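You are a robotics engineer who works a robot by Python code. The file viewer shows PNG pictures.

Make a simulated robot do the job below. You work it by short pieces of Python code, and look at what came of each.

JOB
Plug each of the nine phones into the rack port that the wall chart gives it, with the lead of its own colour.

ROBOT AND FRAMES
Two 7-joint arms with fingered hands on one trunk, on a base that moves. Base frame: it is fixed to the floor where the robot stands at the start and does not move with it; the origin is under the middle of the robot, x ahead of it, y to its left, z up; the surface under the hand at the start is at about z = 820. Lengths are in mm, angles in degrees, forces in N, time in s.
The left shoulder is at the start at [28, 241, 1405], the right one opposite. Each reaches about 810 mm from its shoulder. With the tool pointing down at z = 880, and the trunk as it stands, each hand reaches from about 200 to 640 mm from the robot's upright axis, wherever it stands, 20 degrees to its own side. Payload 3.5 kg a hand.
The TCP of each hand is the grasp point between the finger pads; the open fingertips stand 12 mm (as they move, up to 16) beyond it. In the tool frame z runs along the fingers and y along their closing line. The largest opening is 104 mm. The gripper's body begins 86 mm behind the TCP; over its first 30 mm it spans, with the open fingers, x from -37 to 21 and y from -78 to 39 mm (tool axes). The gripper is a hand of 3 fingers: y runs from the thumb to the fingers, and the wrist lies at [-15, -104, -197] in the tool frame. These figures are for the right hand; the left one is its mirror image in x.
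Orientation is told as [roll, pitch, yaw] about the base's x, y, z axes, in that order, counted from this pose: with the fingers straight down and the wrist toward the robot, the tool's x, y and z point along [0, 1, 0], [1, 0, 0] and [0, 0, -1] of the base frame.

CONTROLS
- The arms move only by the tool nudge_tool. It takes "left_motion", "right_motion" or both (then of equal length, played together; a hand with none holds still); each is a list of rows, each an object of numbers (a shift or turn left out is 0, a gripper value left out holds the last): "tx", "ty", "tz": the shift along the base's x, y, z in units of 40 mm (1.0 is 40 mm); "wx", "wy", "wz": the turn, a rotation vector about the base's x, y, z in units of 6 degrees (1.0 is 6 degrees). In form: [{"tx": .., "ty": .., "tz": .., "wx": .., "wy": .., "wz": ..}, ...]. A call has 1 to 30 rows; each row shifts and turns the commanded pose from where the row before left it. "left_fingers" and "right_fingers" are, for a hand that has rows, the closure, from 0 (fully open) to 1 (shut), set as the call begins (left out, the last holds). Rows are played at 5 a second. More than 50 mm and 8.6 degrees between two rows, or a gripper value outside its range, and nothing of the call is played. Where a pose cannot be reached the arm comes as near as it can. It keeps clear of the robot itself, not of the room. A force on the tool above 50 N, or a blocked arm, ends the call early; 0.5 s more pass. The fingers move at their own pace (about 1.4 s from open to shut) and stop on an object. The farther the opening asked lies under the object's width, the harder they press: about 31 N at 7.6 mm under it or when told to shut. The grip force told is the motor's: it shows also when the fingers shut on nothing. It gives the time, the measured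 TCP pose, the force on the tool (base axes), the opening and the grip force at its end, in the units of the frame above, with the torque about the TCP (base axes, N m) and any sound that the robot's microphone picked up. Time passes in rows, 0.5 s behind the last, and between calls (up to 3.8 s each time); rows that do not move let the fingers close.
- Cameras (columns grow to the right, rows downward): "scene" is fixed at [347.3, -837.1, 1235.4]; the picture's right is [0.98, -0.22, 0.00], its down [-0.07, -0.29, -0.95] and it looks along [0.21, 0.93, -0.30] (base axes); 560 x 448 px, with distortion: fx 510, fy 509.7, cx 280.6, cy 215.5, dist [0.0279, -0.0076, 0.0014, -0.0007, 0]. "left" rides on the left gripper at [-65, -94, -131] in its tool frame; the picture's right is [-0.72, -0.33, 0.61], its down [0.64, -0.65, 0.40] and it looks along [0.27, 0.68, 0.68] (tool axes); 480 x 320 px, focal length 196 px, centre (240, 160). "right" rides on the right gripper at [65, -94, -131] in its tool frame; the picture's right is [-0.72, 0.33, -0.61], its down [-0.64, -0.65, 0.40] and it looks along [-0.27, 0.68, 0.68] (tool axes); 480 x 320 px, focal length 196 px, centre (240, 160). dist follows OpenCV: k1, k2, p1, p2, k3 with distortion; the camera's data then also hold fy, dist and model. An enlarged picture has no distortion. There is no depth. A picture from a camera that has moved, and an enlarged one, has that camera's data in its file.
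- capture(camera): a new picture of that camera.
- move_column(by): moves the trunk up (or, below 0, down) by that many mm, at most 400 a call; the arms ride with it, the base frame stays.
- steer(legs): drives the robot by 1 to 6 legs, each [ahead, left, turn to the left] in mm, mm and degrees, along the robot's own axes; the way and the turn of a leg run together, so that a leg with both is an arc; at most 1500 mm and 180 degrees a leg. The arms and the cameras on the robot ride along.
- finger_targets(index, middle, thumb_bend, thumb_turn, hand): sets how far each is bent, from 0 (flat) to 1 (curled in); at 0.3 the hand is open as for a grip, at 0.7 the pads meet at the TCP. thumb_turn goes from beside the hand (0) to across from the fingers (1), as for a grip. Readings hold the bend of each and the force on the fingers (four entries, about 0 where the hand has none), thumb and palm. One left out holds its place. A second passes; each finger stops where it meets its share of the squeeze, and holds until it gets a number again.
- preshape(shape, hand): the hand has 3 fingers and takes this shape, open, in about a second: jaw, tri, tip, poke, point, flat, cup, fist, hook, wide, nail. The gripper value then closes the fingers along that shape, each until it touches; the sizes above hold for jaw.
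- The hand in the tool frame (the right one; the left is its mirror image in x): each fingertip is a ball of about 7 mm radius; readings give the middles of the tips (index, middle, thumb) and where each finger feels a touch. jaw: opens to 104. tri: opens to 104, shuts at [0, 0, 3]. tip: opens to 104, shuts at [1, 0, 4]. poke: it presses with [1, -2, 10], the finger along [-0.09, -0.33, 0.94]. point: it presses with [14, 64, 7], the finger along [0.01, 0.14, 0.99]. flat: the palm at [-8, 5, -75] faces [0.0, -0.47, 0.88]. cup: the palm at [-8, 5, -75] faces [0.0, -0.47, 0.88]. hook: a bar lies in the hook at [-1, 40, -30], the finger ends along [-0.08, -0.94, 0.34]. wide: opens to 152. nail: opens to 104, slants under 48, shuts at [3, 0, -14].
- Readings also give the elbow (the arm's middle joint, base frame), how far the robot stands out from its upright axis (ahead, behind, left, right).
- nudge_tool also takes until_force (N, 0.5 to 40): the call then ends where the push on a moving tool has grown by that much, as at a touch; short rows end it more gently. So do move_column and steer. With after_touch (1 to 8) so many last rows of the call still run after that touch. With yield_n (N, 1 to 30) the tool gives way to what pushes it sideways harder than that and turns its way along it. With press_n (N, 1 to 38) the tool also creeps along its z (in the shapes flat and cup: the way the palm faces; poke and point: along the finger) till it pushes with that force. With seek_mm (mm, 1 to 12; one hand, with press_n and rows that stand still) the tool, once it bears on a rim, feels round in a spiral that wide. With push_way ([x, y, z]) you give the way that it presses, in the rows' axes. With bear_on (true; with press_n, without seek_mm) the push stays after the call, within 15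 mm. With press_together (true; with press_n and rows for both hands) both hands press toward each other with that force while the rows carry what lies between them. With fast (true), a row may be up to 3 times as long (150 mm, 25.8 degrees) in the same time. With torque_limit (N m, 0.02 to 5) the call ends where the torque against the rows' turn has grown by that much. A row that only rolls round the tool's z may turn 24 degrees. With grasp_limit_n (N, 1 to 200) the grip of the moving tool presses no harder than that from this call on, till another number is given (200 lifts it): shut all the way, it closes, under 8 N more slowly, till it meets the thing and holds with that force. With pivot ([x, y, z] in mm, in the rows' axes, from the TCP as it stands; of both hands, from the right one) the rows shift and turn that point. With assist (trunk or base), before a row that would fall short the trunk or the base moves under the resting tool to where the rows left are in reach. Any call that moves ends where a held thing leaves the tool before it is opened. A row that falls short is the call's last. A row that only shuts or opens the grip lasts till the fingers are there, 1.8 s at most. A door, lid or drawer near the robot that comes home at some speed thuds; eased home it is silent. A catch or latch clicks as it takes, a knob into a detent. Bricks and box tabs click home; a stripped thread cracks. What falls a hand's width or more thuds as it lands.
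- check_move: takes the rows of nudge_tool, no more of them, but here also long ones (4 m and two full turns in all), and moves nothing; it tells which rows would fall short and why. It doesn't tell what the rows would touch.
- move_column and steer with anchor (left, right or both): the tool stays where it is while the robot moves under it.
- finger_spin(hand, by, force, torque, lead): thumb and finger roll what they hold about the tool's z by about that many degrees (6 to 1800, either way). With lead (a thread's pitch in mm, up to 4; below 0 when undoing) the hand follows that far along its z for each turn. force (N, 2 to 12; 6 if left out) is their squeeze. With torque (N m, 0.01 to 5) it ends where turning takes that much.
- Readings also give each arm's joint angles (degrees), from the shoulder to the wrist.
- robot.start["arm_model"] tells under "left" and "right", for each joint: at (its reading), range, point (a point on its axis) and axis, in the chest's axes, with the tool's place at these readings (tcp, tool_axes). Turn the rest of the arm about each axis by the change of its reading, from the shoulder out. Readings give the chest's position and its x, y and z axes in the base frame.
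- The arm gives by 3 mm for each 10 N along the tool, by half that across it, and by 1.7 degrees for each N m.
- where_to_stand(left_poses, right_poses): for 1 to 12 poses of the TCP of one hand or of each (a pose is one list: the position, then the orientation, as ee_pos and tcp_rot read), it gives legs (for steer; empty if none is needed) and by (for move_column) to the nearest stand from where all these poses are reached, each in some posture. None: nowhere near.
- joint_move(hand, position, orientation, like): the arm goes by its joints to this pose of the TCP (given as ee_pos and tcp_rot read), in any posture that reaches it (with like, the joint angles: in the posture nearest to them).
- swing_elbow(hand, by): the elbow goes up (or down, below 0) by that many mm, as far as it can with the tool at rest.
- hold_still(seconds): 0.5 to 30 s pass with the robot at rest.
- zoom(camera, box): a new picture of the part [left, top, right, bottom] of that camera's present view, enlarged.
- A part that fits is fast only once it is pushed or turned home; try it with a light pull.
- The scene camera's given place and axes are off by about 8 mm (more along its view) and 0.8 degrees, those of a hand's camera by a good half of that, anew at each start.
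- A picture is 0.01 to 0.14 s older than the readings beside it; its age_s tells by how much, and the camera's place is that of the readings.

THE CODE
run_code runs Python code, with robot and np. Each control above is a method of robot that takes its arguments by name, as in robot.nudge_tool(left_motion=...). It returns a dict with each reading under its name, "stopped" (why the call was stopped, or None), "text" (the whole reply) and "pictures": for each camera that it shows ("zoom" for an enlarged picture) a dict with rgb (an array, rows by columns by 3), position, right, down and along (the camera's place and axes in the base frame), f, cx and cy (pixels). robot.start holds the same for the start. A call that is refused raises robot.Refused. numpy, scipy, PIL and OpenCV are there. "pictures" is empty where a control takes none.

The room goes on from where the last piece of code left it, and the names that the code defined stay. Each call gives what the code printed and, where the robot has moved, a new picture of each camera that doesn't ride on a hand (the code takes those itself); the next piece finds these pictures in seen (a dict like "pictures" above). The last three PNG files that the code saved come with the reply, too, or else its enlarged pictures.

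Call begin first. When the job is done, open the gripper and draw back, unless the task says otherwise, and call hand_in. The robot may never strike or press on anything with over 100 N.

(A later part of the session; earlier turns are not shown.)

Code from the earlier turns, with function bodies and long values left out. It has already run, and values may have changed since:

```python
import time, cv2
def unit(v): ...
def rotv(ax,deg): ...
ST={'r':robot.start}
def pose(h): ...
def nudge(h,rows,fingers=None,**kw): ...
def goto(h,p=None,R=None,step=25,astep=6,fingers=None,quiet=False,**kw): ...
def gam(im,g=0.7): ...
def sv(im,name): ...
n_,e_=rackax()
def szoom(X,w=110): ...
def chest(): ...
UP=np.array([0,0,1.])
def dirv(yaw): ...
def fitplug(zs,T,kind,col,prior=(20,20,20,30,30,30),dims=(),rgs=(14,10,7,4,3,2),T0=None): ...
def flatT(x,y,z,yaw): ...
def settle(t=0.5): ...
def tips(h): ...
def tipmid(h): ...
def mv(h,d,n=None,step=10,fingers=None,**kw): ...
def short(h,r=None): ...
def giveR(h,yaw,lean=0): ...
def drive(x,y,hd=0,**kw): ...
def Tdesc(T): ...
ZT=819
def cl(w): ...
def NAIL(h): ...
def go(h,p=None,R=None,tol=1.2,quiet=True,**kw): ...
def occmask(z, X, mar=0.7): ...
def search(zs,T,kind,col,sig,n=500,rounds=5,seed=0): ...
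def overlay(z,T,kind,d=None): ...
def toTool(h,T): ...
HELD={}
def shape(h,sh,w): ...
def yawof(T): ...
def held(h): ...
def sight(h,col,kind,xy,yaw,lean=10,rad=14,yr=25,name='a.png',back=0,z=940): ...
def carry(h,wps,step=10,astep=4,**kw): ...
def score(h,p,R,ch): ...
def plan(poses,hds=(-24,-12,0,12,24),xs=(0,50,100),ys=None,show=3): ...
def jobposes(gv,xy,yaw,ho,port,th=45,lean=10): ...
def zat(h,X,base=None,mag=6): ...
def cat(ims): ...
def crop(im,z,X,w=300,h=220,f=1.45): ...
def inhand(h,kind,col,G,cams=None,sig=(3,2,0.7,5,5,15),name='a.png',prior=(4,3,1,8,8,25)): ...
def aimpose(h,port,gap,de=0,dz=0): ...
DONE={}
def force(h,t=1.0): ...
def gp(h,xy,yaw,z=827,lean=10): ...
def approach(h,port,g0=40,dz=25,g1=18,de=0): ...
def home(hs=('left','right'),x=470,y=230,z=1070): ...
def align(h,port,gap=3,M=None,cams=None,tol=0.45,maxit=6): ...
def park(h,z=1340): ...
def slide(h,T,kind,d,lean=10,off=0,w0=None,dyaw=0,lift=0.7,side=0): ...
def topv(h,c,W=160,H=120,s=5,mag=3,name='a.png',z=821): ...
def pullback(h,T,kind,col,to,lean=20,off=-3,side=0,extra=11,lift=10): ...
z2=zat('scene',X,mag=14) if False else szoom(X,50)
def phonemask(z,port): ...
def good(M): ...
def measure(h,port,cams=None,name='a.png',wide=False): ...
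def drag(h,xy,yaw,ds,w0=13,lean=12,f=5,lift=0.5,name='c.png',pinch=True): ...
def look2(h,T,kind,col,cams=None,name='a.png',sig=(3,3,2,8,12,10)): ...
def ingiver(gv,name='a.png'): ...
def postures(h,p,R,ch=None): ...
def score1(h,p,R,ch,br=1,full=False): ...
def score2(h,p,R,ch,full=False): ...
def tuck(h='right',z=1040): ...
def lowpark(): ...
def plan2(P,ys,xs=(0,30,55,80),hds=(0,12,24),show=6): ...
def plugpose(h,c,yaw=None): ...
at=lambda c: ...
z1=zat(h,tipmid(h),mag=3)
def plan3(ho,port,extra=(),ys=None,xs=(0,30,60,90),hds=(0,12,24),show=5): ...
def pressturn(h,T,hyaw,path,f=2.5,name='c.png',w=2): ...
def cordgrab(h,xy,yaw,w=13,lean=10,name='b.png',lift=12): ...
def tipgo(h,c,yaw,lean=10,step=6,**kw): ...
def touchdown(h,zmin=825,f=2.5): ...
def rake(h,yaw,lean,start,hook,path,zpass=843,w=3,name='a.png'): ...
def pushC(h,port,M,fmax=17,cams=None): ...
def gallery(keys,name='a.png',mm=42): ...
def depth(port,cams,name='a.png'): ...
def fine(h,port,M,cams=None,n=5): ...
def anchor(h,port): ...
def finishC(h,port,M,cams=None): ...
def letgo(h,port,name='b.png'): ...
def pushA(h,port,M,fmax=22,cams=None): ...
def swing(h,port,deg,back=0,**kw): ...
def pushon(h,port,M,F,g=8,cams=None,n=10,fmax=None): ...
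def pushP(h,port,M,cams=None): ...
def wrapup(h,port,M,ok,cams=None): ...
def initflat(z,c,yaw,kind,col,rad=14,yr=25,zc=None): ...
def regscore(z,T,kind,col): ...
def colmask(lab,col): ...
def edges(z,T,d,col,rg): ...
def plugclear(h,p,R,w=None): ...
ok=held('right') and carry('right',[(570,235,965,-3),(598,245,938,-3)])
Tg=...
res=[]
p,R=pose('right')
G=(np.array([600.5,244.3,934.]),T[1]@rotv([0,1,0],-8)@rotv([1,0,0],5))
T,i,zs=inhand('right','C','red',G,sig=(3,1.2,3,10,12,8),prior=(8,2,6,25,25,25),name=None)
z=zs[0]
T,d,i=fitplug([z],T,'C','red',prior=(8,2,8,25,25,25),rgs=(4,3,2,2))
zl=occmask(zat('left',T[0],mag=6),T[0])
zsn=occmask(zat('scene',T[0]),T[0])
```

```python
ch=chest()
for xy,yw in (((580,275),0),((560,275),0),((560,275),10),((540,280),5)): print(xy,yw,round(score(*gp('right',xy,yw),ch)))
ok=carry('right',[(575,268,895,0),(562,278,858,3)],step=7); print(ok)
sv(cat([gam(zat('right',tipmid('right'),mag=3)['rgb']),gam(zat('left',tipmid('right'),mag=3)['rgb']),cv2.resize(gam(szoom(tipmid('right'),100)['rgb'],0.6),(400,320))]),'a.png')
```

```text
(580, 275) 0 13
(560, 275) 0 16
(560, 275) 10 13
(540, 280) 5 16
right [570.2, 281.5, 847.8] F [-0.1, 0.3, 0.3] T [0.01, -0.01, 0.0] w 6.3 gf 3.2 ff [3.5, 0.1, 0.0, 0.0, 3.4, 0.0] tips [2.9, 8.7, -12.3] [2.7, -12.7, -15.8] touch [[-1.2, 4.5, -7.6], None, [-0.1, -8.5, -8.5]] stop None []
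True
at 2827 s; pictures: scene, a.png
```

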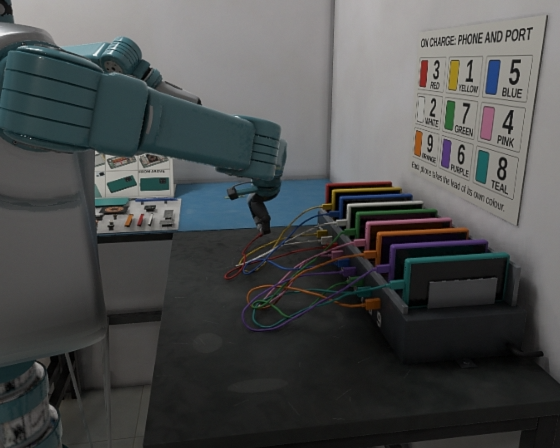

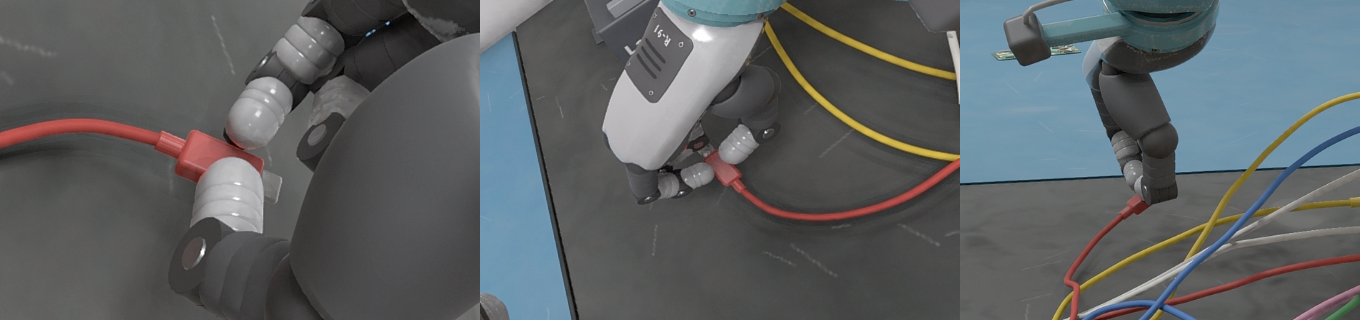

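```python
m=tipmid('right'); print(m)
mv('right',[8,-4,843-m[2]],step=4); settle(0.4); z1=zat('right',tipmid('right'),mag=3)
r=mv('right',[4,-2,-9],n=6,until_force=3); settle(0.4); z2=zat('right',tipmid('right'),mag=3); print(tipmid('right')); short('right')
sv(cat([gam(z1['rgb']),gam(z2['rgb']),cv2.resize(gam(szoom(tipmid('right'),80)['rgb'],0.6),(400,320))]),'a.png')
```

```text
[565.152 279.274 861.172]
Traceback (most recent call last):
  File "code293", line 2, in <module>
    mv('right',[8,-4,843-m[2]],step=4); settle(0.4); z1=zat('right',tipmid('right'),mag=3)
                                        ~~~~~~^^^^^
  File "code22", line 3, in settle
    def settle(t=0.5): return upd(robot.hold_still(seconds=t))
                                  ~~~~~~~~~~~~~~~~^^^^^^^^^^^
Refused: 0.4 is not a number from 0.5 to 30
at 2828 s; pictures: scene
```

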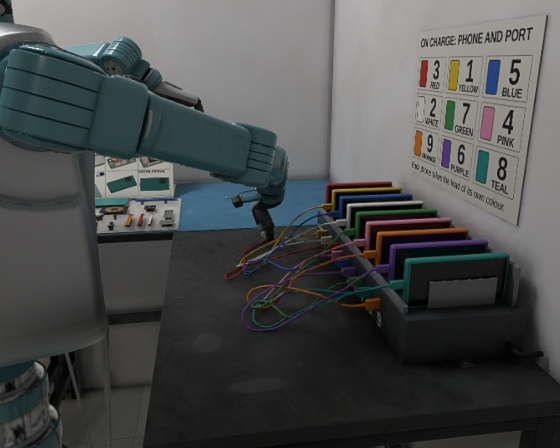

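```python
settle(0.5); z1=zat('right',tipmid('right'),mag=3); print(tipmid('right'))
r=mv('right',[4,-2,-9],n=6,until_force=3); settle(0.5); z2=zat('right',tipmid('right'),mag=3); print(tipmid('right'),r['stopped']); short('right')
sv(cat([gam(z1['rgb']),gam(z2['rgb']),cv2.resize(gam(szoom(tipmid('right'),80)['rgb'],0.6),(400,320))]),'a.png')
```

```text
[574.075 276.475 843.581]
[578.375 273.075 833.981] None
right [583.4, 275.3, 820.6] F [-0.5, 0.0, -0.5] T [-0.04, -0.01, 0.01] w 6.3 gf 2.6 ff [2.7, 0.1, 0.0, 0.0, 2.6, 0.1] tips [2.9, 8.7, -12.3] [2.7, -12.7, -15.8] touch [[0.8, 3.9, -7.3], None, [-0.3, -8.6, -8.0]] stop None []
at 2831 s; pictures: scene, a.png
```

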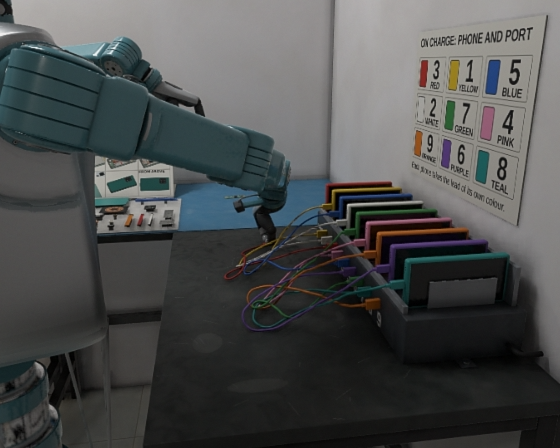

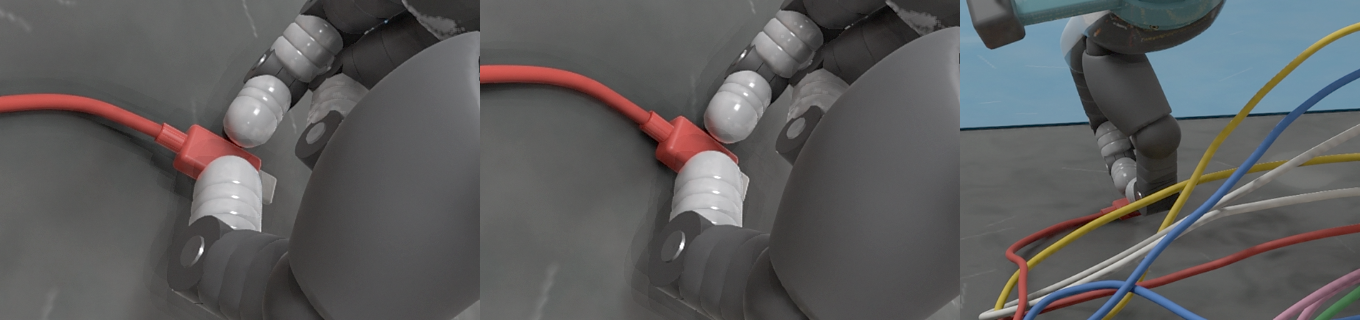

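```python
r=mv('right',[0,0,-5],n=4,until_force=4); print(tipmid('right'),r['stopped'])
nudge('right',[{}]*6,press_n=4,push_way=[0,0,-1]); print(tipmid('right')); short('right')
z1=zat('right',tipmid('right'),mag=4)
T=flatT(*(tipmid('right')[:2]-dirv(3)[:2]*3),822.5,3)
T,i,zs=inhand('right','C','red',T,sig=(3,1.2,0.5,5,5,8),prior=(8,2,1,6,6,25),name=None)
print(Tdesc(T),i['n'],i['inl'],i['med'],np.round(T[1].T@(tipmid('right')-T[0]),1))
sv(cat([gam(z1['rgb']),overlay(zs[0],T,'C')]),'a.png')
```

```text
[577.75  275.311 832.286] stopped in row 4 (right hand): the force on the tool changed by as much as was asked; the commanded pose now lies on the row's line, as far along as the tool got
[578.016 275.683 831.814]
right [582.9, 277.8, 817.8] F [0.1, -0.6, 4.1] T [-0.01, 0.0, 0.01] w 6.8 gf 5.1 ff [5.2, 0.1, 0.1, 0.1, 7.7, 0.0] tips [3.2, 9.0, -13.9] [1.9, -12.8, -15.4] touch [[-0.9, 4.5, -7.9], None, [0.6, -7.2, -8.3]] stop None []
{'c': [578.2, 276.5, 822.4], 'yaw': 6.1, 'pitch_up': 0.1, 'roll': -0.9} 84 84 0.14 [-0.2 -0.9  9.4]
at 2834 s; pictures: scene, a.png
```

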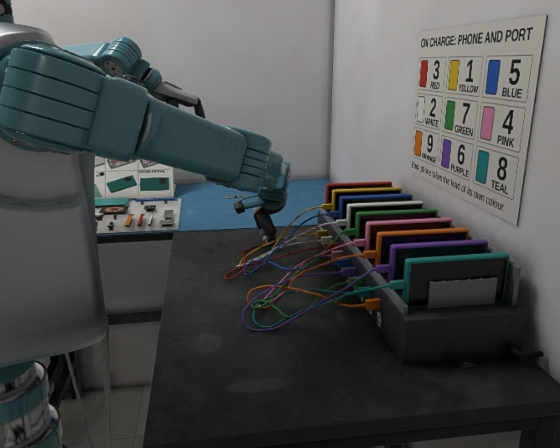

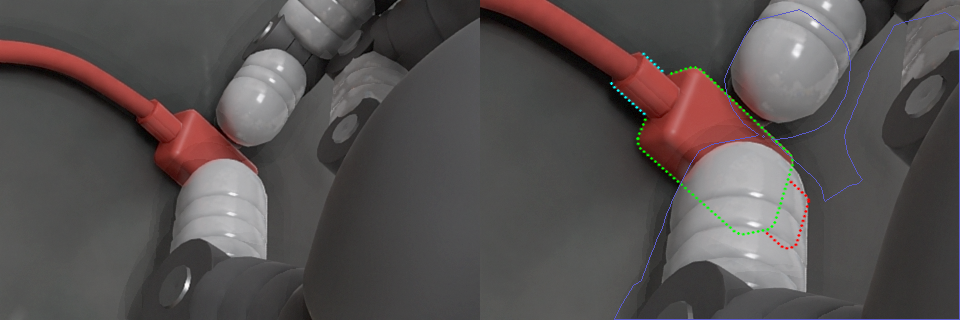

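```python
mv('right',[0,0,1.5],n=1)
nudge('right',[{}]*4,cl(19)); mv('right',[3,0.3,-3],n=3); settle(0.5); short('right'); print(tipmid('right'))
T,i,zs=inhand('right','C','red',T,sig=(5,2.5,0.5,5,5,15),prior=(10,5,1,6,6,30),name=None)
print(Tdesc(T),i['n'],i['inl'],i['med'],np.round(T[1].T@(tipmid('right')-T[0]),1))
sv(cat([gam(zat('right',tipmid('right'),mag=3)['rgb']),overlay(zs[0],T,'C')]),'a.png')
```

```text
right [586.2, 277.1, 815.0] F [-0.6, 0.2, -0.1] T [0.03, -0.01, -0.01] w 18.8 gf 0.0 ff [0.1, 0.0, 0.0, 0.0, 0.1, 0.1] tips [3.0, 16.6, -13.7] [1.8, -17.1, -14.5] touch None stop None []
[581.475 276.642 828.494]
{'c': [586.1, 281.2, 822.3], 'yaw': 28.3, 'pitch_up': -0.4, 'roll': -3.4} 81 44 0.89 [-6.3 -2.2  6.1]
at 2838 s; pictures: scene, a.png
```

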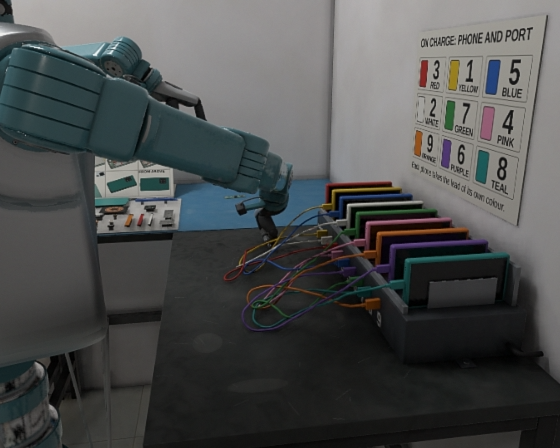

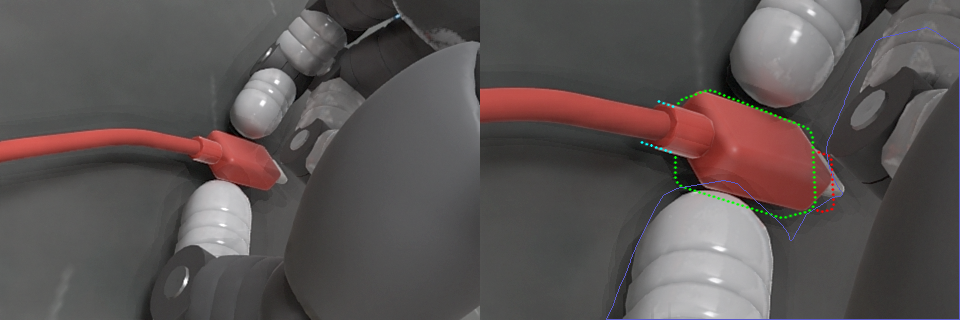

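```python
nudge('right',[{}]*4,cl(28)); mv('right',[0,0,14],step=5); mv('right',[-12,0,30],step=12); settle(1.0); HELD.pop('right')
c=np.array([590,283,823.])
sv(cat([gam(zat('right',c,mag=5)['rgb']),gam(zat('left',c,mag=6)['rgb']),cv2.resize(gam(szoom(c,60)['rgb'],0.6),(400,320))]),'b.png')
_=topv('right',(560,260),W=200,H=160,s=4,mag=1.5)
```

```text
at 2842 s; pictures: scene, b.png, a.png
```

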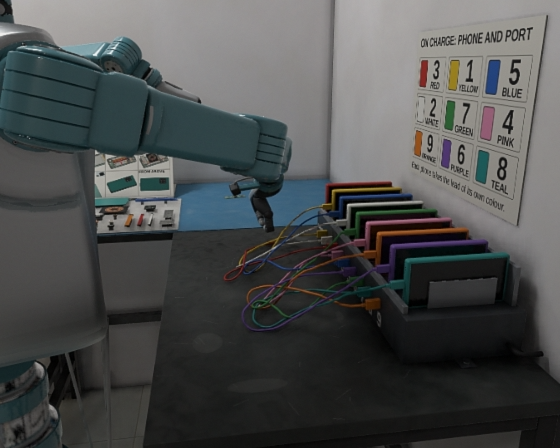

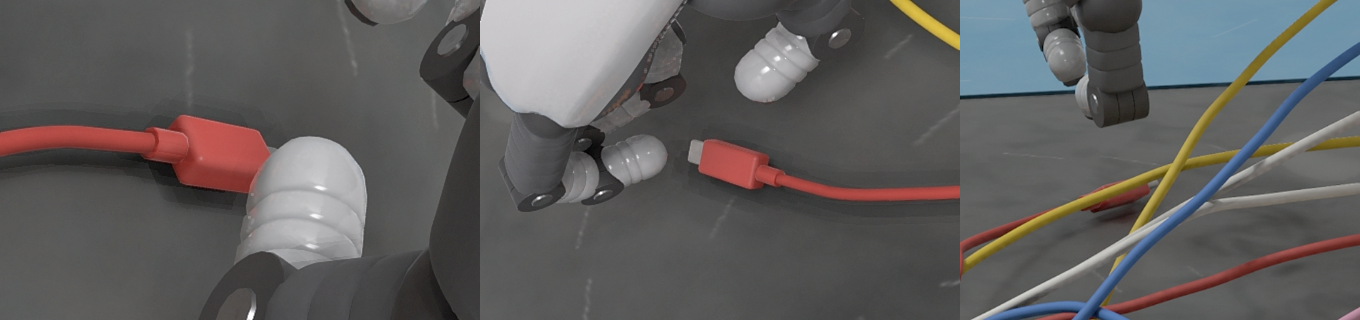

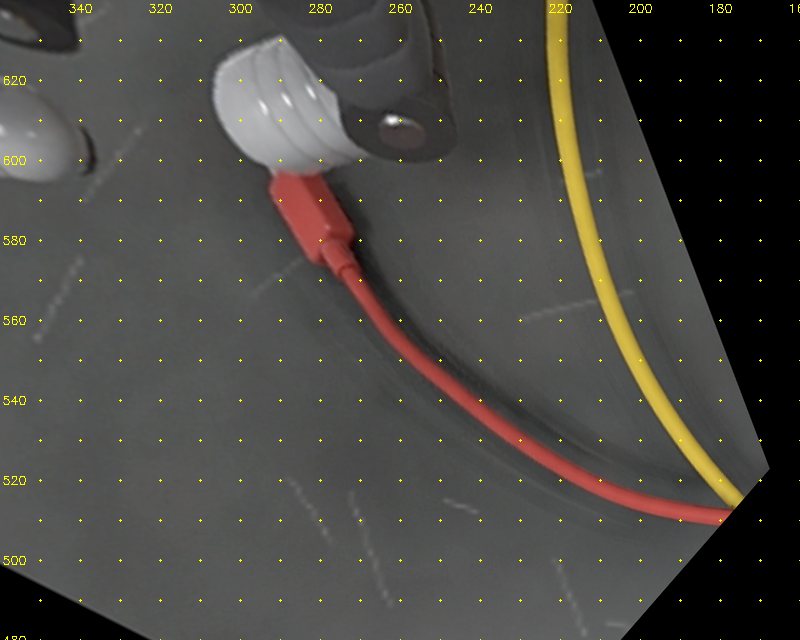

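```python
p=pose('right')[0]; goto('right',[p[0]-20,p[1]-40,1000],None,step=20,quiet=True)
J=jobposes('right',(588,282),30,(590,255,-3),'Cred')
st=plan(J[:4],hds=(12,24),xs=(60,90),show=4)
drive(90,60,24)
T,ok=sight('right','red','C',(588,282),30,back=25,z=1000); print(ok)
```

```text
(np.float64(34.8), 90, 100, 24, [44.0, 46.0, 50.0, 42.0])
(np.float64(34.8), 60, 100, 24, [41.0, 53.0, 48.0, 50.0])
(np.float64(34.6), 90, 125, 24, [49.0, 42.0, 50.0, 41.0])
(np.float64(34.5), 60, 125, 24, [46.0, 49.0, 46.0, 48.0])
base [90.538 56.972 24.209] [84.6, 58.8, 24.2] [586.0, 240.0, 577.0, 318.0]
red C {'c': [585.6, 282.4, 822.5], 'yaw': 32.7, 'pitch_up': 0.0, 'roll': -0.2} 100 52 0.94
False
at 2849 s; pictures: scene, a.png
```

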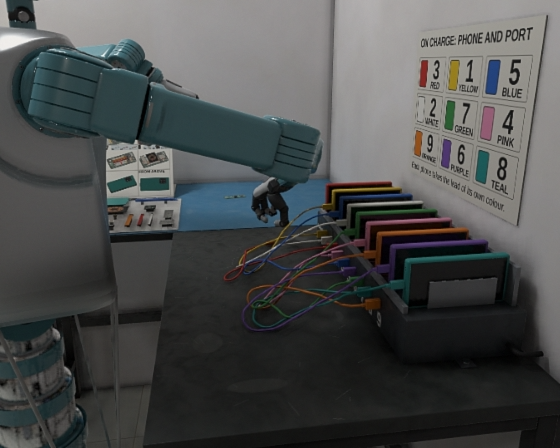

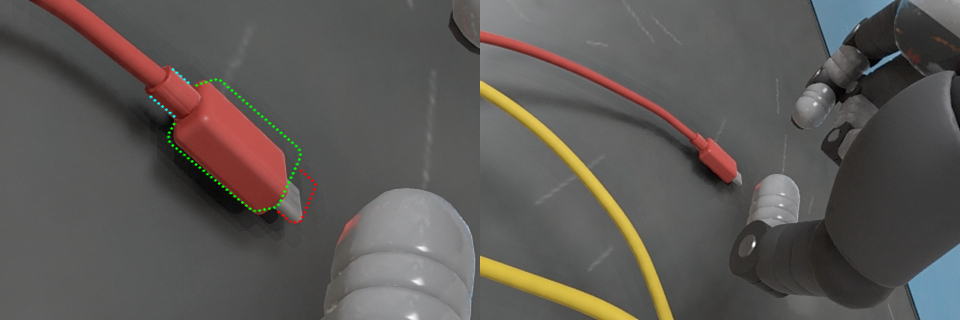

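```python
best=None
for rr in (-40,-25,25,40):
    G=(T[0]+[0,0,1.5],T[1]@rotv([1,0,0],rr))
    z=occmask(zat('right',G[0],mag=6),G[0]); T1=search([z],G,'C','red',(3,3,1.2,10,8,8),n=400,rounds=5)
    T2,d,i=fitplug([z],T1,'C','red',prior=(5,5,1.5,20,15,20),rgs=(6,4,3,2)); print(rr,Tdesc(T2),i['n'],i['inl'],i['med'])
    if best is None or i['inl']>best[0]: best=(i['inl'],T2)
T2=best[1]; zl=zat('left',T2[0],mag=6)
sv(cat([overlay(z,T2,'C'),overlay(zl,T2,'C')]),'a.png')
```

```text
-40 {'c': [585.2, 279.7, 824.5], 'yaw': 32.0, 'pitch_up': -3.5, 'roll': -32.9} 155 147 0.19
-25 {'c': [585.2, 279.7, 824.5], 'yaw': 32.0, 'pitch_up': -3.5, 'roll': -32.8} 155 148 0.21
25 {'c': [585.9, 281.7, 823.0], 'yaw': 30.3, 'pitch_up': 1.3, 'roll': 22.3} 88 73 0.37
40 {'c': [586.1, 282.1, 822.7], 'yaw': 31.5, 'pitch_up': -0.3, 'roll': 23.8} 89 67 0.49
at 2849 s; pictures: a.png
```

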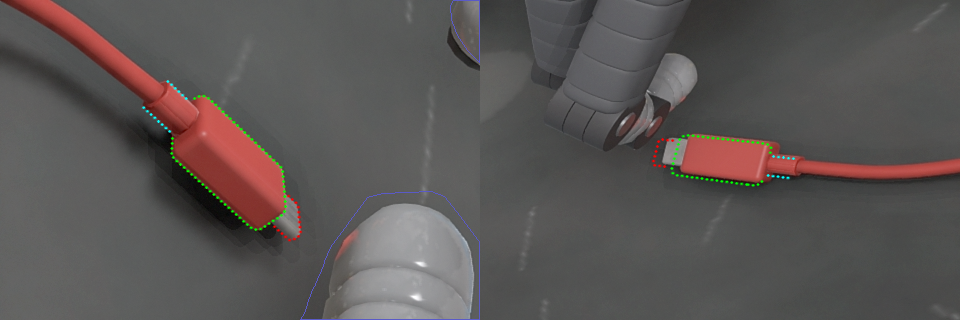

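```python
h='right'; T=T2; yw=yawof(T); R=giveR(h,yw,10); g=T[0]+dirv(yw)*4.5+R[:,1]*0.3; g[2]=ZT+8.5
shape(h,'nail',9.0); a,b=tips(h); print(a,b,ST['r']['right_grip_width']); N=NAIL(h)+[0,(a[1]+b[1])/2+0.7,0]
go(h,g+[0,0,15]-R@N,R); settle(0.5); z0=zat(h,T[0],mag=4); print(tipmid(h),np.round(T[1].T@(tipmid(h)-T[0]),1))
sv(cat([gam(z0['rgb']),gam(zat('left',T[0],mag=6)['rgb'])]),'a.png')
```

```text
[  4.1  11.7 -13.8] [  3.4 -13.6 -15.4] 9.1
[588.576 281.903 842.149] [ 3.  -9.6 15. ]
at 2853 s; pictures: scene, a.png
```

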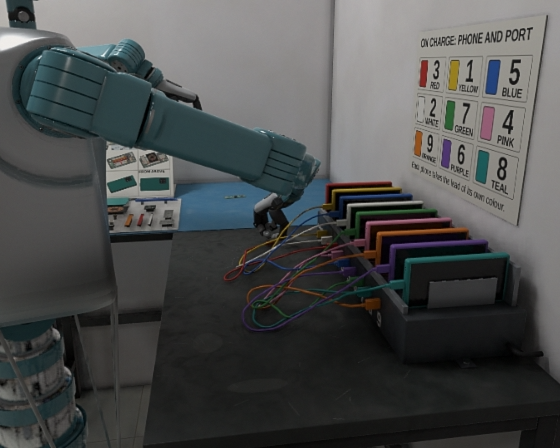

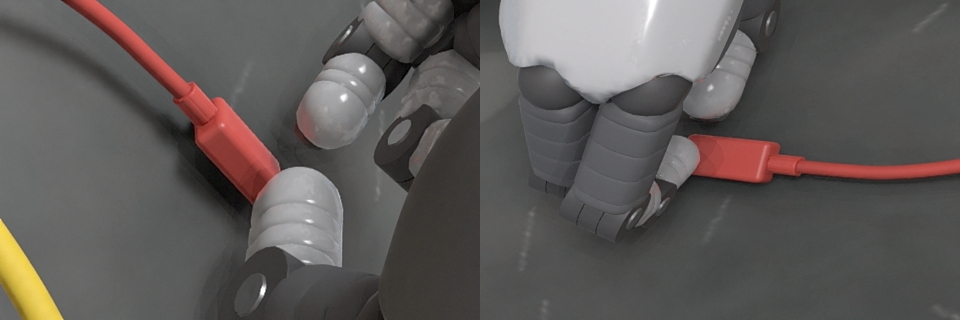

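```python
r=mv(h,[0,0,-13],n=9,until_force=2.5); print(tipmid(h),r['stopped']); z0=zat(h,T[0],mag=4)
nudge(h,[{}]*6,press_n=3,push_way=[0,0,-1]); short(h); print(tipmid(h))
G=flatT(T[0][0],T[0][1],822.7,yw)
T3,i,zs=inhand(h,'C','red',G,sig=(3,1.5,1,15,5,8),prior=(8,3,1.5,20,6,25),name=None)
print(Tdesc(T3),i['n'],i['inl'],i['med'],np.round(T3[1].T@(tipmid(h)-T3[0]),1))
sv(cat([gam(z0['rgb']),overlay(zs[0],T3,'C'),gam(zat('left',T[0],mag=6)['rgb'])]),'a.png')
```

```text
[590.735 283.045 829.61 ] None
right [593.7, 286.7, 814.4] F [0.0, -0.1, 2.1] T [0.01, 0.04, -0.02] w 10.2 gf 0.1 ff [2.7, 0.0, 0.0, 0.0, 1.4, 0.0] tips [2.6, 11.9, -13.6] [1.9, -12.2, -14.9] touch [[5.3, 10.2, -10.2], None, [3.2, -5.8, -14.2]] stop None []
[589.864 284.079 828.059]
{'c': [584.0, 281.3, 822.7], 'yaw': 34.4, 'pitch_up': -0.5, 'roll': -5.8} 141 131 0.21 [ 6.4 -1.6  5.3]
at 2857 s; pictures: scene, a.png
```

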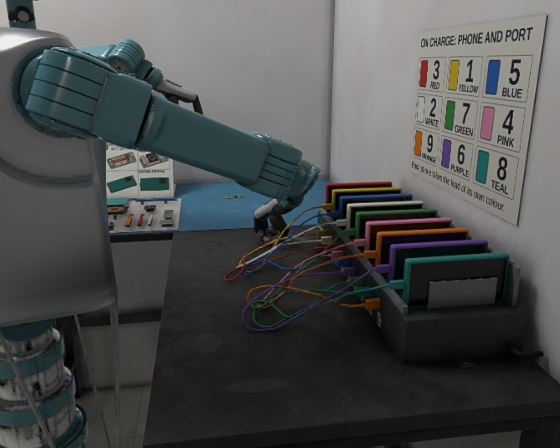

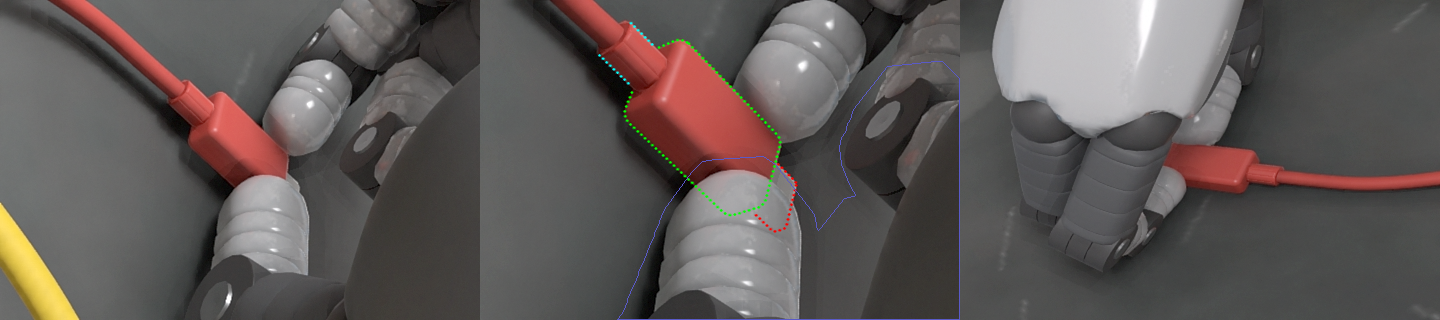

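```python
ch=chest()
for ho in ((590,265,15),(590,265,5),(590,265,-3)):
    J=jobposes('right',(555,272),10,ho,'Cred'); print(ho,[round(score(*q,ch)) for q in J[1:4]])
nudge(h,[{}]*6,1.0,press_n=3,push_way=[0,0,-1],grasp_limit_n=5); print(ST['r'][h+'_grip_width'])
mv(h,[0,0,20],step=7); short(h)
G=flatT(*(tipmid(h)-dirv(yw)*6-[0,0,5]),yw); HELD[h]=dict(kind='C',col='red',Tt=toTool(h,G),lean=10)
ok=held(h) and carry('right',[(585,272,880,20),(590,268,908,8)],step=8)
if ok: settle(1.0); Tg=ingiver('right')
```

```text
(590, 265, 15) [47, 39, 31]
(590, 265, 5) [47, 47, 39]
(590, 265, -3) [47, 53, 47]
9.6
right [595.5, 285.2, 833.3] F [-0.1, 0.2, 0.3] T [0.0, -0.01, 0.01] w 9.0 gf 4.9 ff [2.8, 0.1, 0.1, 0.0, 2.8, 0.0] tips [3.0, 10.4, -13.8] [1.9, -12.2, -14.9] touch [[3.5, 6.3, -11.9], None, [1.7, -6.2, -13.5]] stop None []
right [599.7, 270.2, 897.5] F [0.2, -0.5, 1.0] T [0.04, 0.0, -0.01] w 8.9 gf 5.2 ff [3.4, 0.0, 0.0, 0.0, 3.4, 0.1] tips [3.0, 10.4, -13.8] [1.9, -12.2, -14.9] touch [[2.2, 7.0, -12.2], None, [2.0, -5.4, -12.3]] stop None []
in giver {'c': [586.5, 268.6, 905.3], 'yaw': 11.9, 'pitch_up': 6.0, 'roll': -14.3} 126 108 0.27 pinch at [ 8.  -2.8  5.3]
at 2863 s; pictures: scene, a.png
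```

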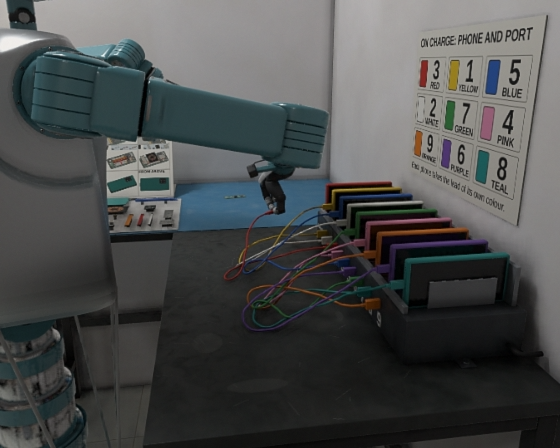

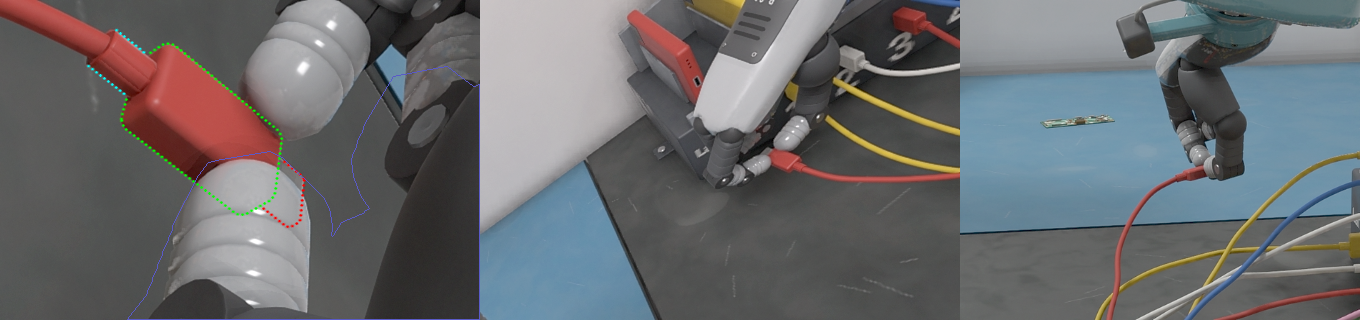

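```python
z=occmask(zat('right',Tg[0]+Tg[1][:,0]*4),Tg[0]); T,d,i=fitplug([z],Tg,'C','red',prior=(8,2,8,25,25,25),rgs=(6,4,3,2,2))
print(Tdesc(T),i['n'],i['inl'],i['med'],np.round(T[1].T@(tipmid('right')-T[0]),1))
Tf=((T[0]+Tg[0])/2,T[1])
handover2('right',goff=4.5,Tfix=Tf)
```

```text
{'c': [587.2, 269.8, 903.9], 'yaw': 11.8, 'pitch_up': 6.5, 'roll': -12.2} 124 120 0.14 [ 7.2 -3.9  6.5]
in giver {'c': [586.9, 269.2, 904.6], 'yaw': 11.8, 'pitch_up': 6.5, 'roll': -12.2} 125 107 0.29 pinch at [ 7.7 -3.3  5.9]
approach error [-1.2  0.4  0.1] None
in receiver {'c': [588.8, 266.2, 904.8], 'yaw': 15.7, 'pitch_up': 12.1, 'roll': -12.6} 94 90 0.19 pinch at [-5.8  4.2  1.1] grip 7.6
at 2883 s; pictures: scene, c.png
```

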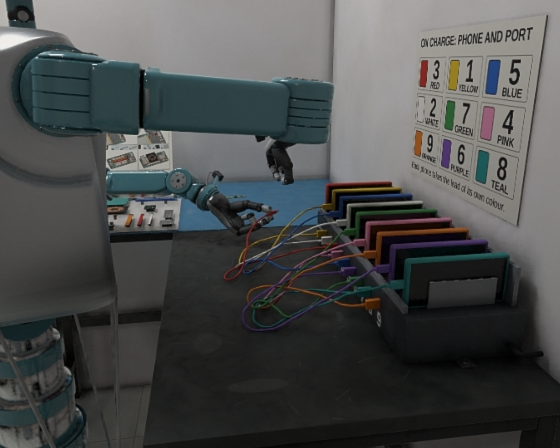

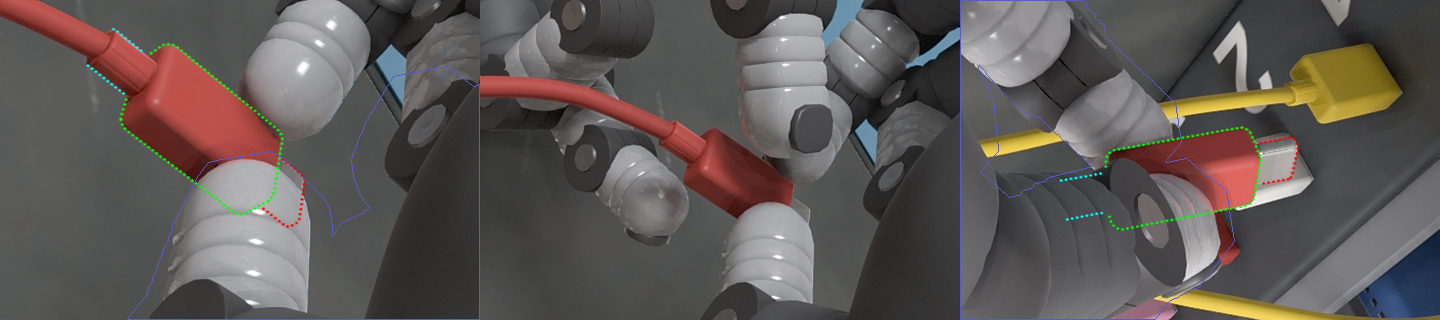

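```python
p=pose('right')[0]; goto('right',[p[0]-20,p[1]-60,1050],None,step=30,quiet=True); park('right')
drive(88,-55,24,anchor='left'); short('left')
print(plugclear('left',*aimpose('left','Cred',-6.5)),plugclear('left',*aimpose('left','Cred',-6.5),w=19))
if held('left'):
    approach('left','Cred',g0=55,dz=5,g1=20); M=measure('left','Cred',wide=True)
```

```text
elbow [489.7, -289.2, 1284.6]
base [ 87.709 -54.565  24.116] [85.7, -56.1, 24.2] [599.0, 240.0, 478.0, 551.0]
left [580.0, 271.4, 901.5] F [0.2, 0.2, -0.6] T [0.02, -0.01, 0.01] w 2.2 gf 8.4 ff [8.1, 0.0, 0.1, 0.0, 7.9, 0.0] tips [-1.3, 7.3, 3.4] [0.2, -9.1, 2.9] touch [[-0.7, 4.1, 4.3], None, [-1.4, -2.8, 2.9]] stop None []
{'Cyellow': (27.4, 27.5)} {'Cyellow': (21.6, 23.2)}
clear 7.6 [74.1, 7.5, -79.8, 73.2, 12.4, -89.0, 146.3] True
{'gap': 18.3, 'right': -0.4, 'up': 2.6, 'yaw': 2.3, 'pitch': 3.6, 'roll': -0.6} 134 121 0.13 pinch [-7.6  5.8  0. ] [([-0.1, -2.0, -1.3], ['Cred'])]
at 2896 s; pictures: scene, a.png
```

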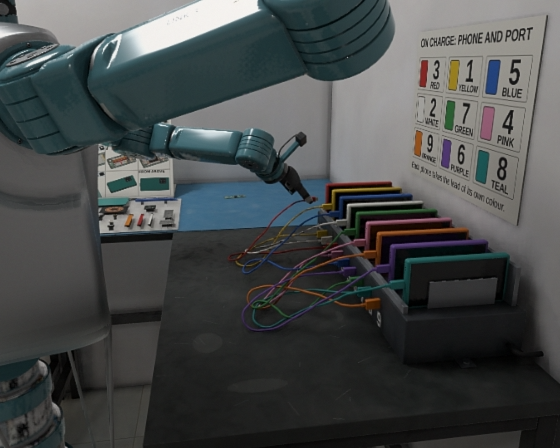

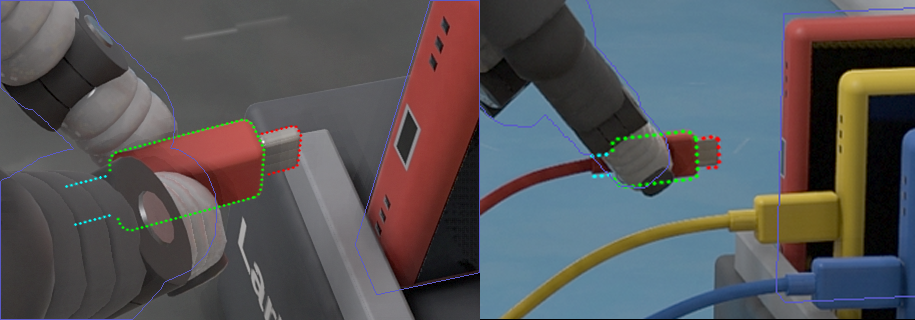

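```python
M,ok=align('left','Cred',M=M,tol=0.6,maxit=4); settle(0.5); M=measure('left','Cred',wide=True); M,ok=fine('left','Cred',M); print(ok); short('left')
```

```text
{'gap': 4.5, 'right': -0.2, 'up': -0.7, 'yaw': 0.2, 'pitch': 0.2, 'roll': 0.0} 125 115 0.2 pinch [-6.1  5.4  0.1] [([-1.1, -0.7, -0.9], ['Cred'])]
{'gap': 2.9, 'right': -0.9, 'up': -1.2, 'yaw': 1.1, 'pitch': -2.8, 'roll': 1.3} 133 99 0.45 pinch [-5.9  2.5  0.3] [([-0.6, -1.2, -1.0], ['Cred'])]
{'gap': 3.7, 'right': 0.3, 'up': 1.0, 'yaw': -1.4, 'pitch': 1.5, 'roll': 0.3} 123 101 0.27 pinch [-5.2  2.5  0.5] [([-0.7, -0.9, -0.9], ['Cred'])]
{'gap': 3.2, 'right': -1.0, 'up': -1.6, 'yaw': 0.5, 'pitch': -1.1, 'roll': -0.6} 123 102 0.25 pinch [-4.8  3.7 -0.2] [([-0.9, -0.9, -0.9], ['Cred'])]
{'gap': 3.3, 'right': -0.7, 'up': -1.5, 'yaw': 0.8, 'pitch': -1.4, 'roll': -0.6} 123 106 0.27 pinch [-4.8  3.5 -0.4] [([-0.9, -0.9, -0.9], ['Cred'])]
{'gap': 2.4, 'right': 1.4, 'up': -0.3, 'yaw': -0.4, 'pitch': 0.4, 'roll': -0.0} 118 97 0.28 pinch [-6.   3.4  0.5] [([-1.2, -1.3, -1.3], ['Cred'])]
{'gap': 3.1, 'right': -1.1, 'up': 0.1, 'yaw': 1.5, 'pitch': -0.6, 'roll': -2.1} 132 113 0.22 pinch [-7.   3.8  0.6] [([-0.8, -1.2, -1.1], ['Cred'])]
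{'gap': 3.1, 'right': -0.9, 'up': -0.0, 'yaw': 1.4, 'pitch': -1.1, 'roll': -2.3} 131 114 0.19 pinch [-7.   3.7  0.7] [([-0.9, -1.2, -1.0], ['Cred'])]
{'gap': 2.0, 'right': 0.6, 'up': 0.5, 'yaw': -0.5, 'pitch': 1.9, 'roll': -1.5} 111 102 0.16 pinch [-5.8  4.  -0.3] [([-1.2, -1.4, -1.4], ['Cred'])]
{'gap': 3.4, 'right': 0.6, 'up': 1.0, 'yaw': 0.1, 'pitch': 1.1, 'roll': -1.3} 127 106 0.23 pinch [-7.   3.8  0.1] [([-1.0, -1.9, -1.6], ['Cred'])]
False
left [684.7, 262.2, 933.9] F [0.0, -0.4, 0.1] T [-0.01, -0.01, -0.01] w 0.7 gf 7.7 ff [8.1, 0.0, 0.0, 0.0, 8.1, 0.0] tips [-1.3, 7.3, 3.4] [0.0, -9.0, 2.5] touch [[-0.7, 3.5, 4.8], None, [-0.5, -4.1, 4.1]] stop None []
at 2905 s; pictures: scene, a.png
```

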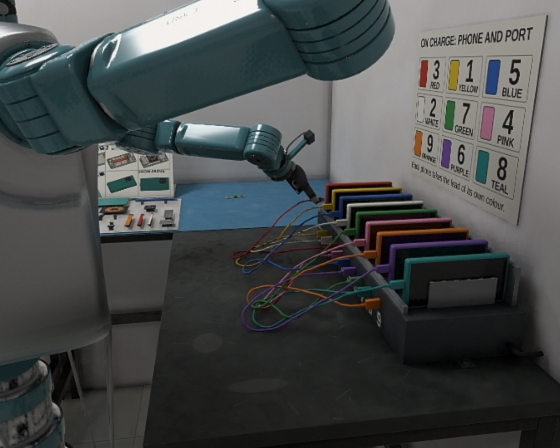

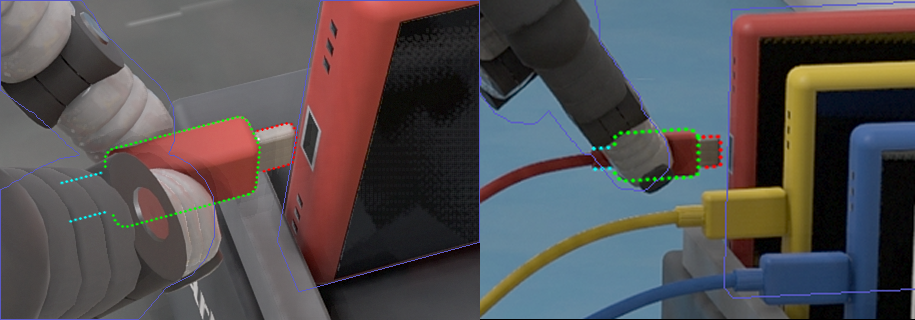

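```python
M,ok=fine('left','Cred',M,n=6); print(ok)
if ok:
    r=mv('left',n_*(M['gap']+3.0)-e_*M['right']*0.5-UP*M['up']*0.5,step=1); F=force('left',0.5); M=measure('left','Cred',wide=True); print(np.round(F,1)); short('left')
```

```text
{'gap': 3.8, 'right': -0.4, 'up': -1.0, 'yaw': -0.3, 'pitch': 1.7, 'roll': -1.5} 129 103 0.2 pinch [-6.2  4.6 -0.1] [([-1.0, -1.9, -1.6], [])]
{'gap': 3.9, 'right': -0.1, 'up': 0.9, 'yaw': 0.2, 'pitch': 1.2, 'roll': -1.3} 128 97 0.27 pinch [-5.2  4.7  1.7] [([-1.0, -1.9, -1.6], [])]
{'gap': 2.8, 'right': 1.3, 'up': -0.2, 'yaw': -0.1, 'pitch': 1.6, 'roll': -0.5} 115 97 0.31 pinch [-5.5  3.9  1.4] [([-0.8, -0.8, -0.8], ['Cred'])]
{'gap': 4.0, 'right': 0.3, 'up': -0.9, 'yaw': 0.3, 'pitch': 1.3, 'roll': -1.2} 113 88 0.26 pinch [-3.8  4.   1.2] [([-0.8, -0.8, -0.8], [])]
{'gap': 1.7, 'right': 0.5, 'up': 1.0, 'yaw': 0.1, 'pitch': 1.2, 'roll': -1.0} 113 90 0.33 pinch [-5.4  4.4  0.5] [([-0.7, -1.5, -1.2], ['Cred'])]
{'gap': 3.1, 'right': -0.7, 'up': -0.2, 'yaw': -0.4, 'pitch': 2.2, 'roll': -0.7} 105 77 0.22 pinch [-3.5  4.6  1.1] [([-0.7, -1.5, -1.2], [])]
True
{'gap': -1.3, 'right': -0.1, 'up': -0.8, 'yaw': -2.2, 'pitch': 0.8, 'roll': 0.2} 77 73 0.16 pinch [-3.5  3.8  0.4] [([-0.9, -1.2, -1.0], ['Cred'])]
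[-5.4 -0.3  0.4]
left [693.1, 263.5, 933.0] F [-5.4, 0.7, 0.4] T [-0.03, -0.02, 0.03] w 0.9 gf 8.2 ff [7.9, 0.0, 0.0, 0.0, 8.0, 0.0] tips [-1.3, 7.3, 3.4] [0.3, -9.0, 2.7] touch [[-0.8, 2.4, 3.4], None, [-0.2, -4.6, 3.9]] stop None []
at 2914 s; pictures: scene, a.png
```

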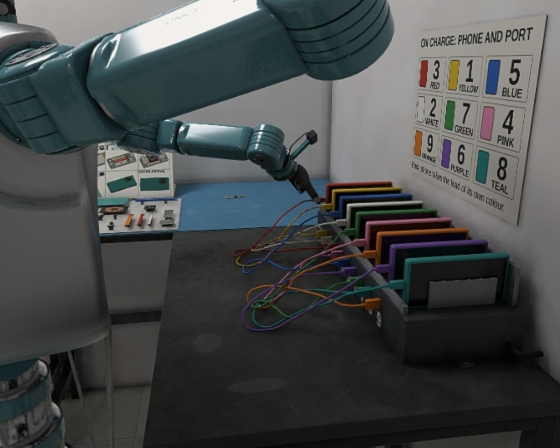

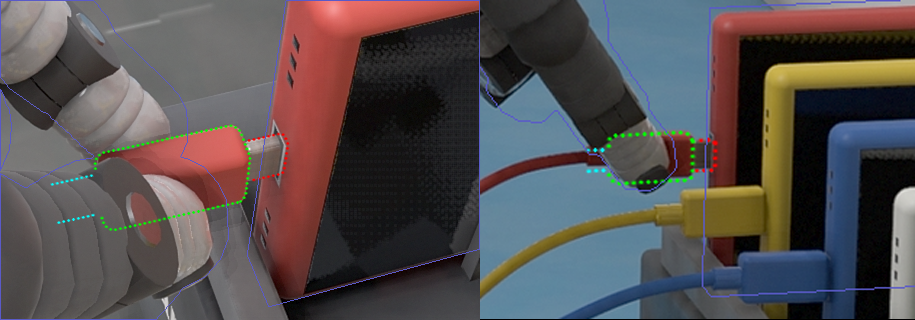

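```python
M,ok=pushon('left','Cred',M,F); print(ok)
```

```text
{'gap': -1.1, 'right': 0.6, 'up': 0.6, 'yaw': -2.8, 'pitch': 0.8, 'roll': 2.2} 85 71 0.27 pinch [-3.7  4.1  0.1] [([-0.8, -1.5, -1.2], ['Cred'])]
{'gap': -2.2, 'right': -0.2, 'up': -0.5, 'yaw': -3.9, 'pitch': -0.0, 'roll': 2.4} 72 69 0.17 pinch [-3.3  5.  -0.1] [([-1.3, -1.7, -1.5], ['Cred'])]
{'gap': -2.9, 'right': -0.2, 'up': -0.6, 'yaw': -5.8, 'pitch': -0.3, 'roll': 0.7} 68 67 0.14 pinch [-3.4  4.9 -0.2] [([-0.8, -2.2, -1.6], ['Cred'])]
{'gap': -2.9, 'right': -0.5, 'up': -0.4, 'yaw': -2.5, 'pitch': -1.1, 'roll': -0.2} 74 61 0.2 pinch [-3.5  4.3  0.1] [([-0.8, -2.2, -1.6], [])]
forces [[-7.8, -0.2, 0.5, 8, [-1.2, -0.8, 0.6]], [-9.3, -0.5, 0.7, 8, [-2.3, -0.9, 0.5]], [-9.4, -0.3, -0.4, 11, [-1.6, -1.0, 0.1]], 'swing 3.5', [-9.9, 1.3, 0.5, 11, [-1.6, -1.0, 0.1]], [-8.3, 1.5, 0.4, 11, [-1.6, -1.0, 0.1], 'heard: snap']] snap True
seat [-9.  -0.1 -0.3]
{'gap': -7.2, 'right': -0.9, 'up': 1.6, 'yaw': -1.8, 'pitch': -0.5, 'roll': -0.9} 25 22 0.15 pinch [-3.9  2.6  0.9] [([-0.8, -2.2, -1.6], [])]
True
at 2923 s; pictures: scene, a.png
```

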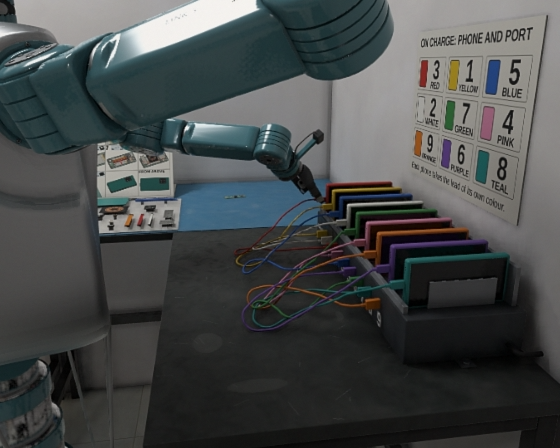

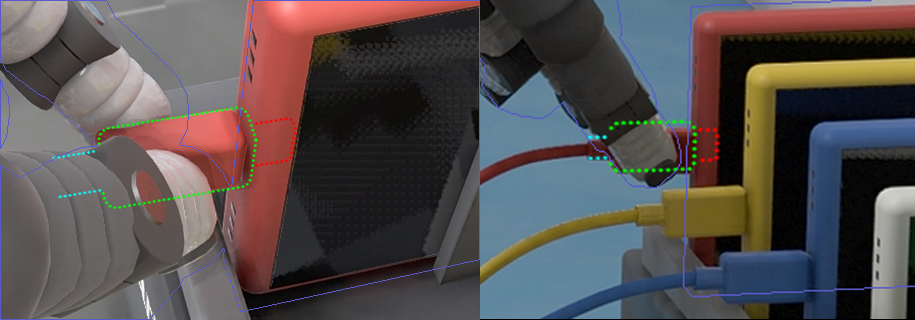

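```python
if wrapup('left','Cred',M,ok):
    home(('left',))
print(len(DONE))
gallery(sorted(DONE))
```

```text
light pull [ 0.7 -0.2 -0.7]
left [695.6, 261.6, 934.4] F [-1.4, -0.1, 0.2] T [0.0, 0.02, 0.03] w 17.7 gf 0.1 ff [0.0, 0.0, 0.1, 0.0, 0.0, 0.1] tips [0.0, 16.1, 4.1] [0.0, -17.5, 3.2] touch None stop None []
left [650.3, 260.4, 1012.9] F [-0.4, -0.1, -0.4] T [-0.03, 0.01, 0.0] w 17.7 gf 0.0 ff [0.0, 0.0, 0.0, 0.0, 0.0, 0.1] tips [0.0, 16.1, 4.1] [0.0, -17.5, 3.2] touch None stop None []
18
at 2938 s; pictures: scene, b.png, a.png
```

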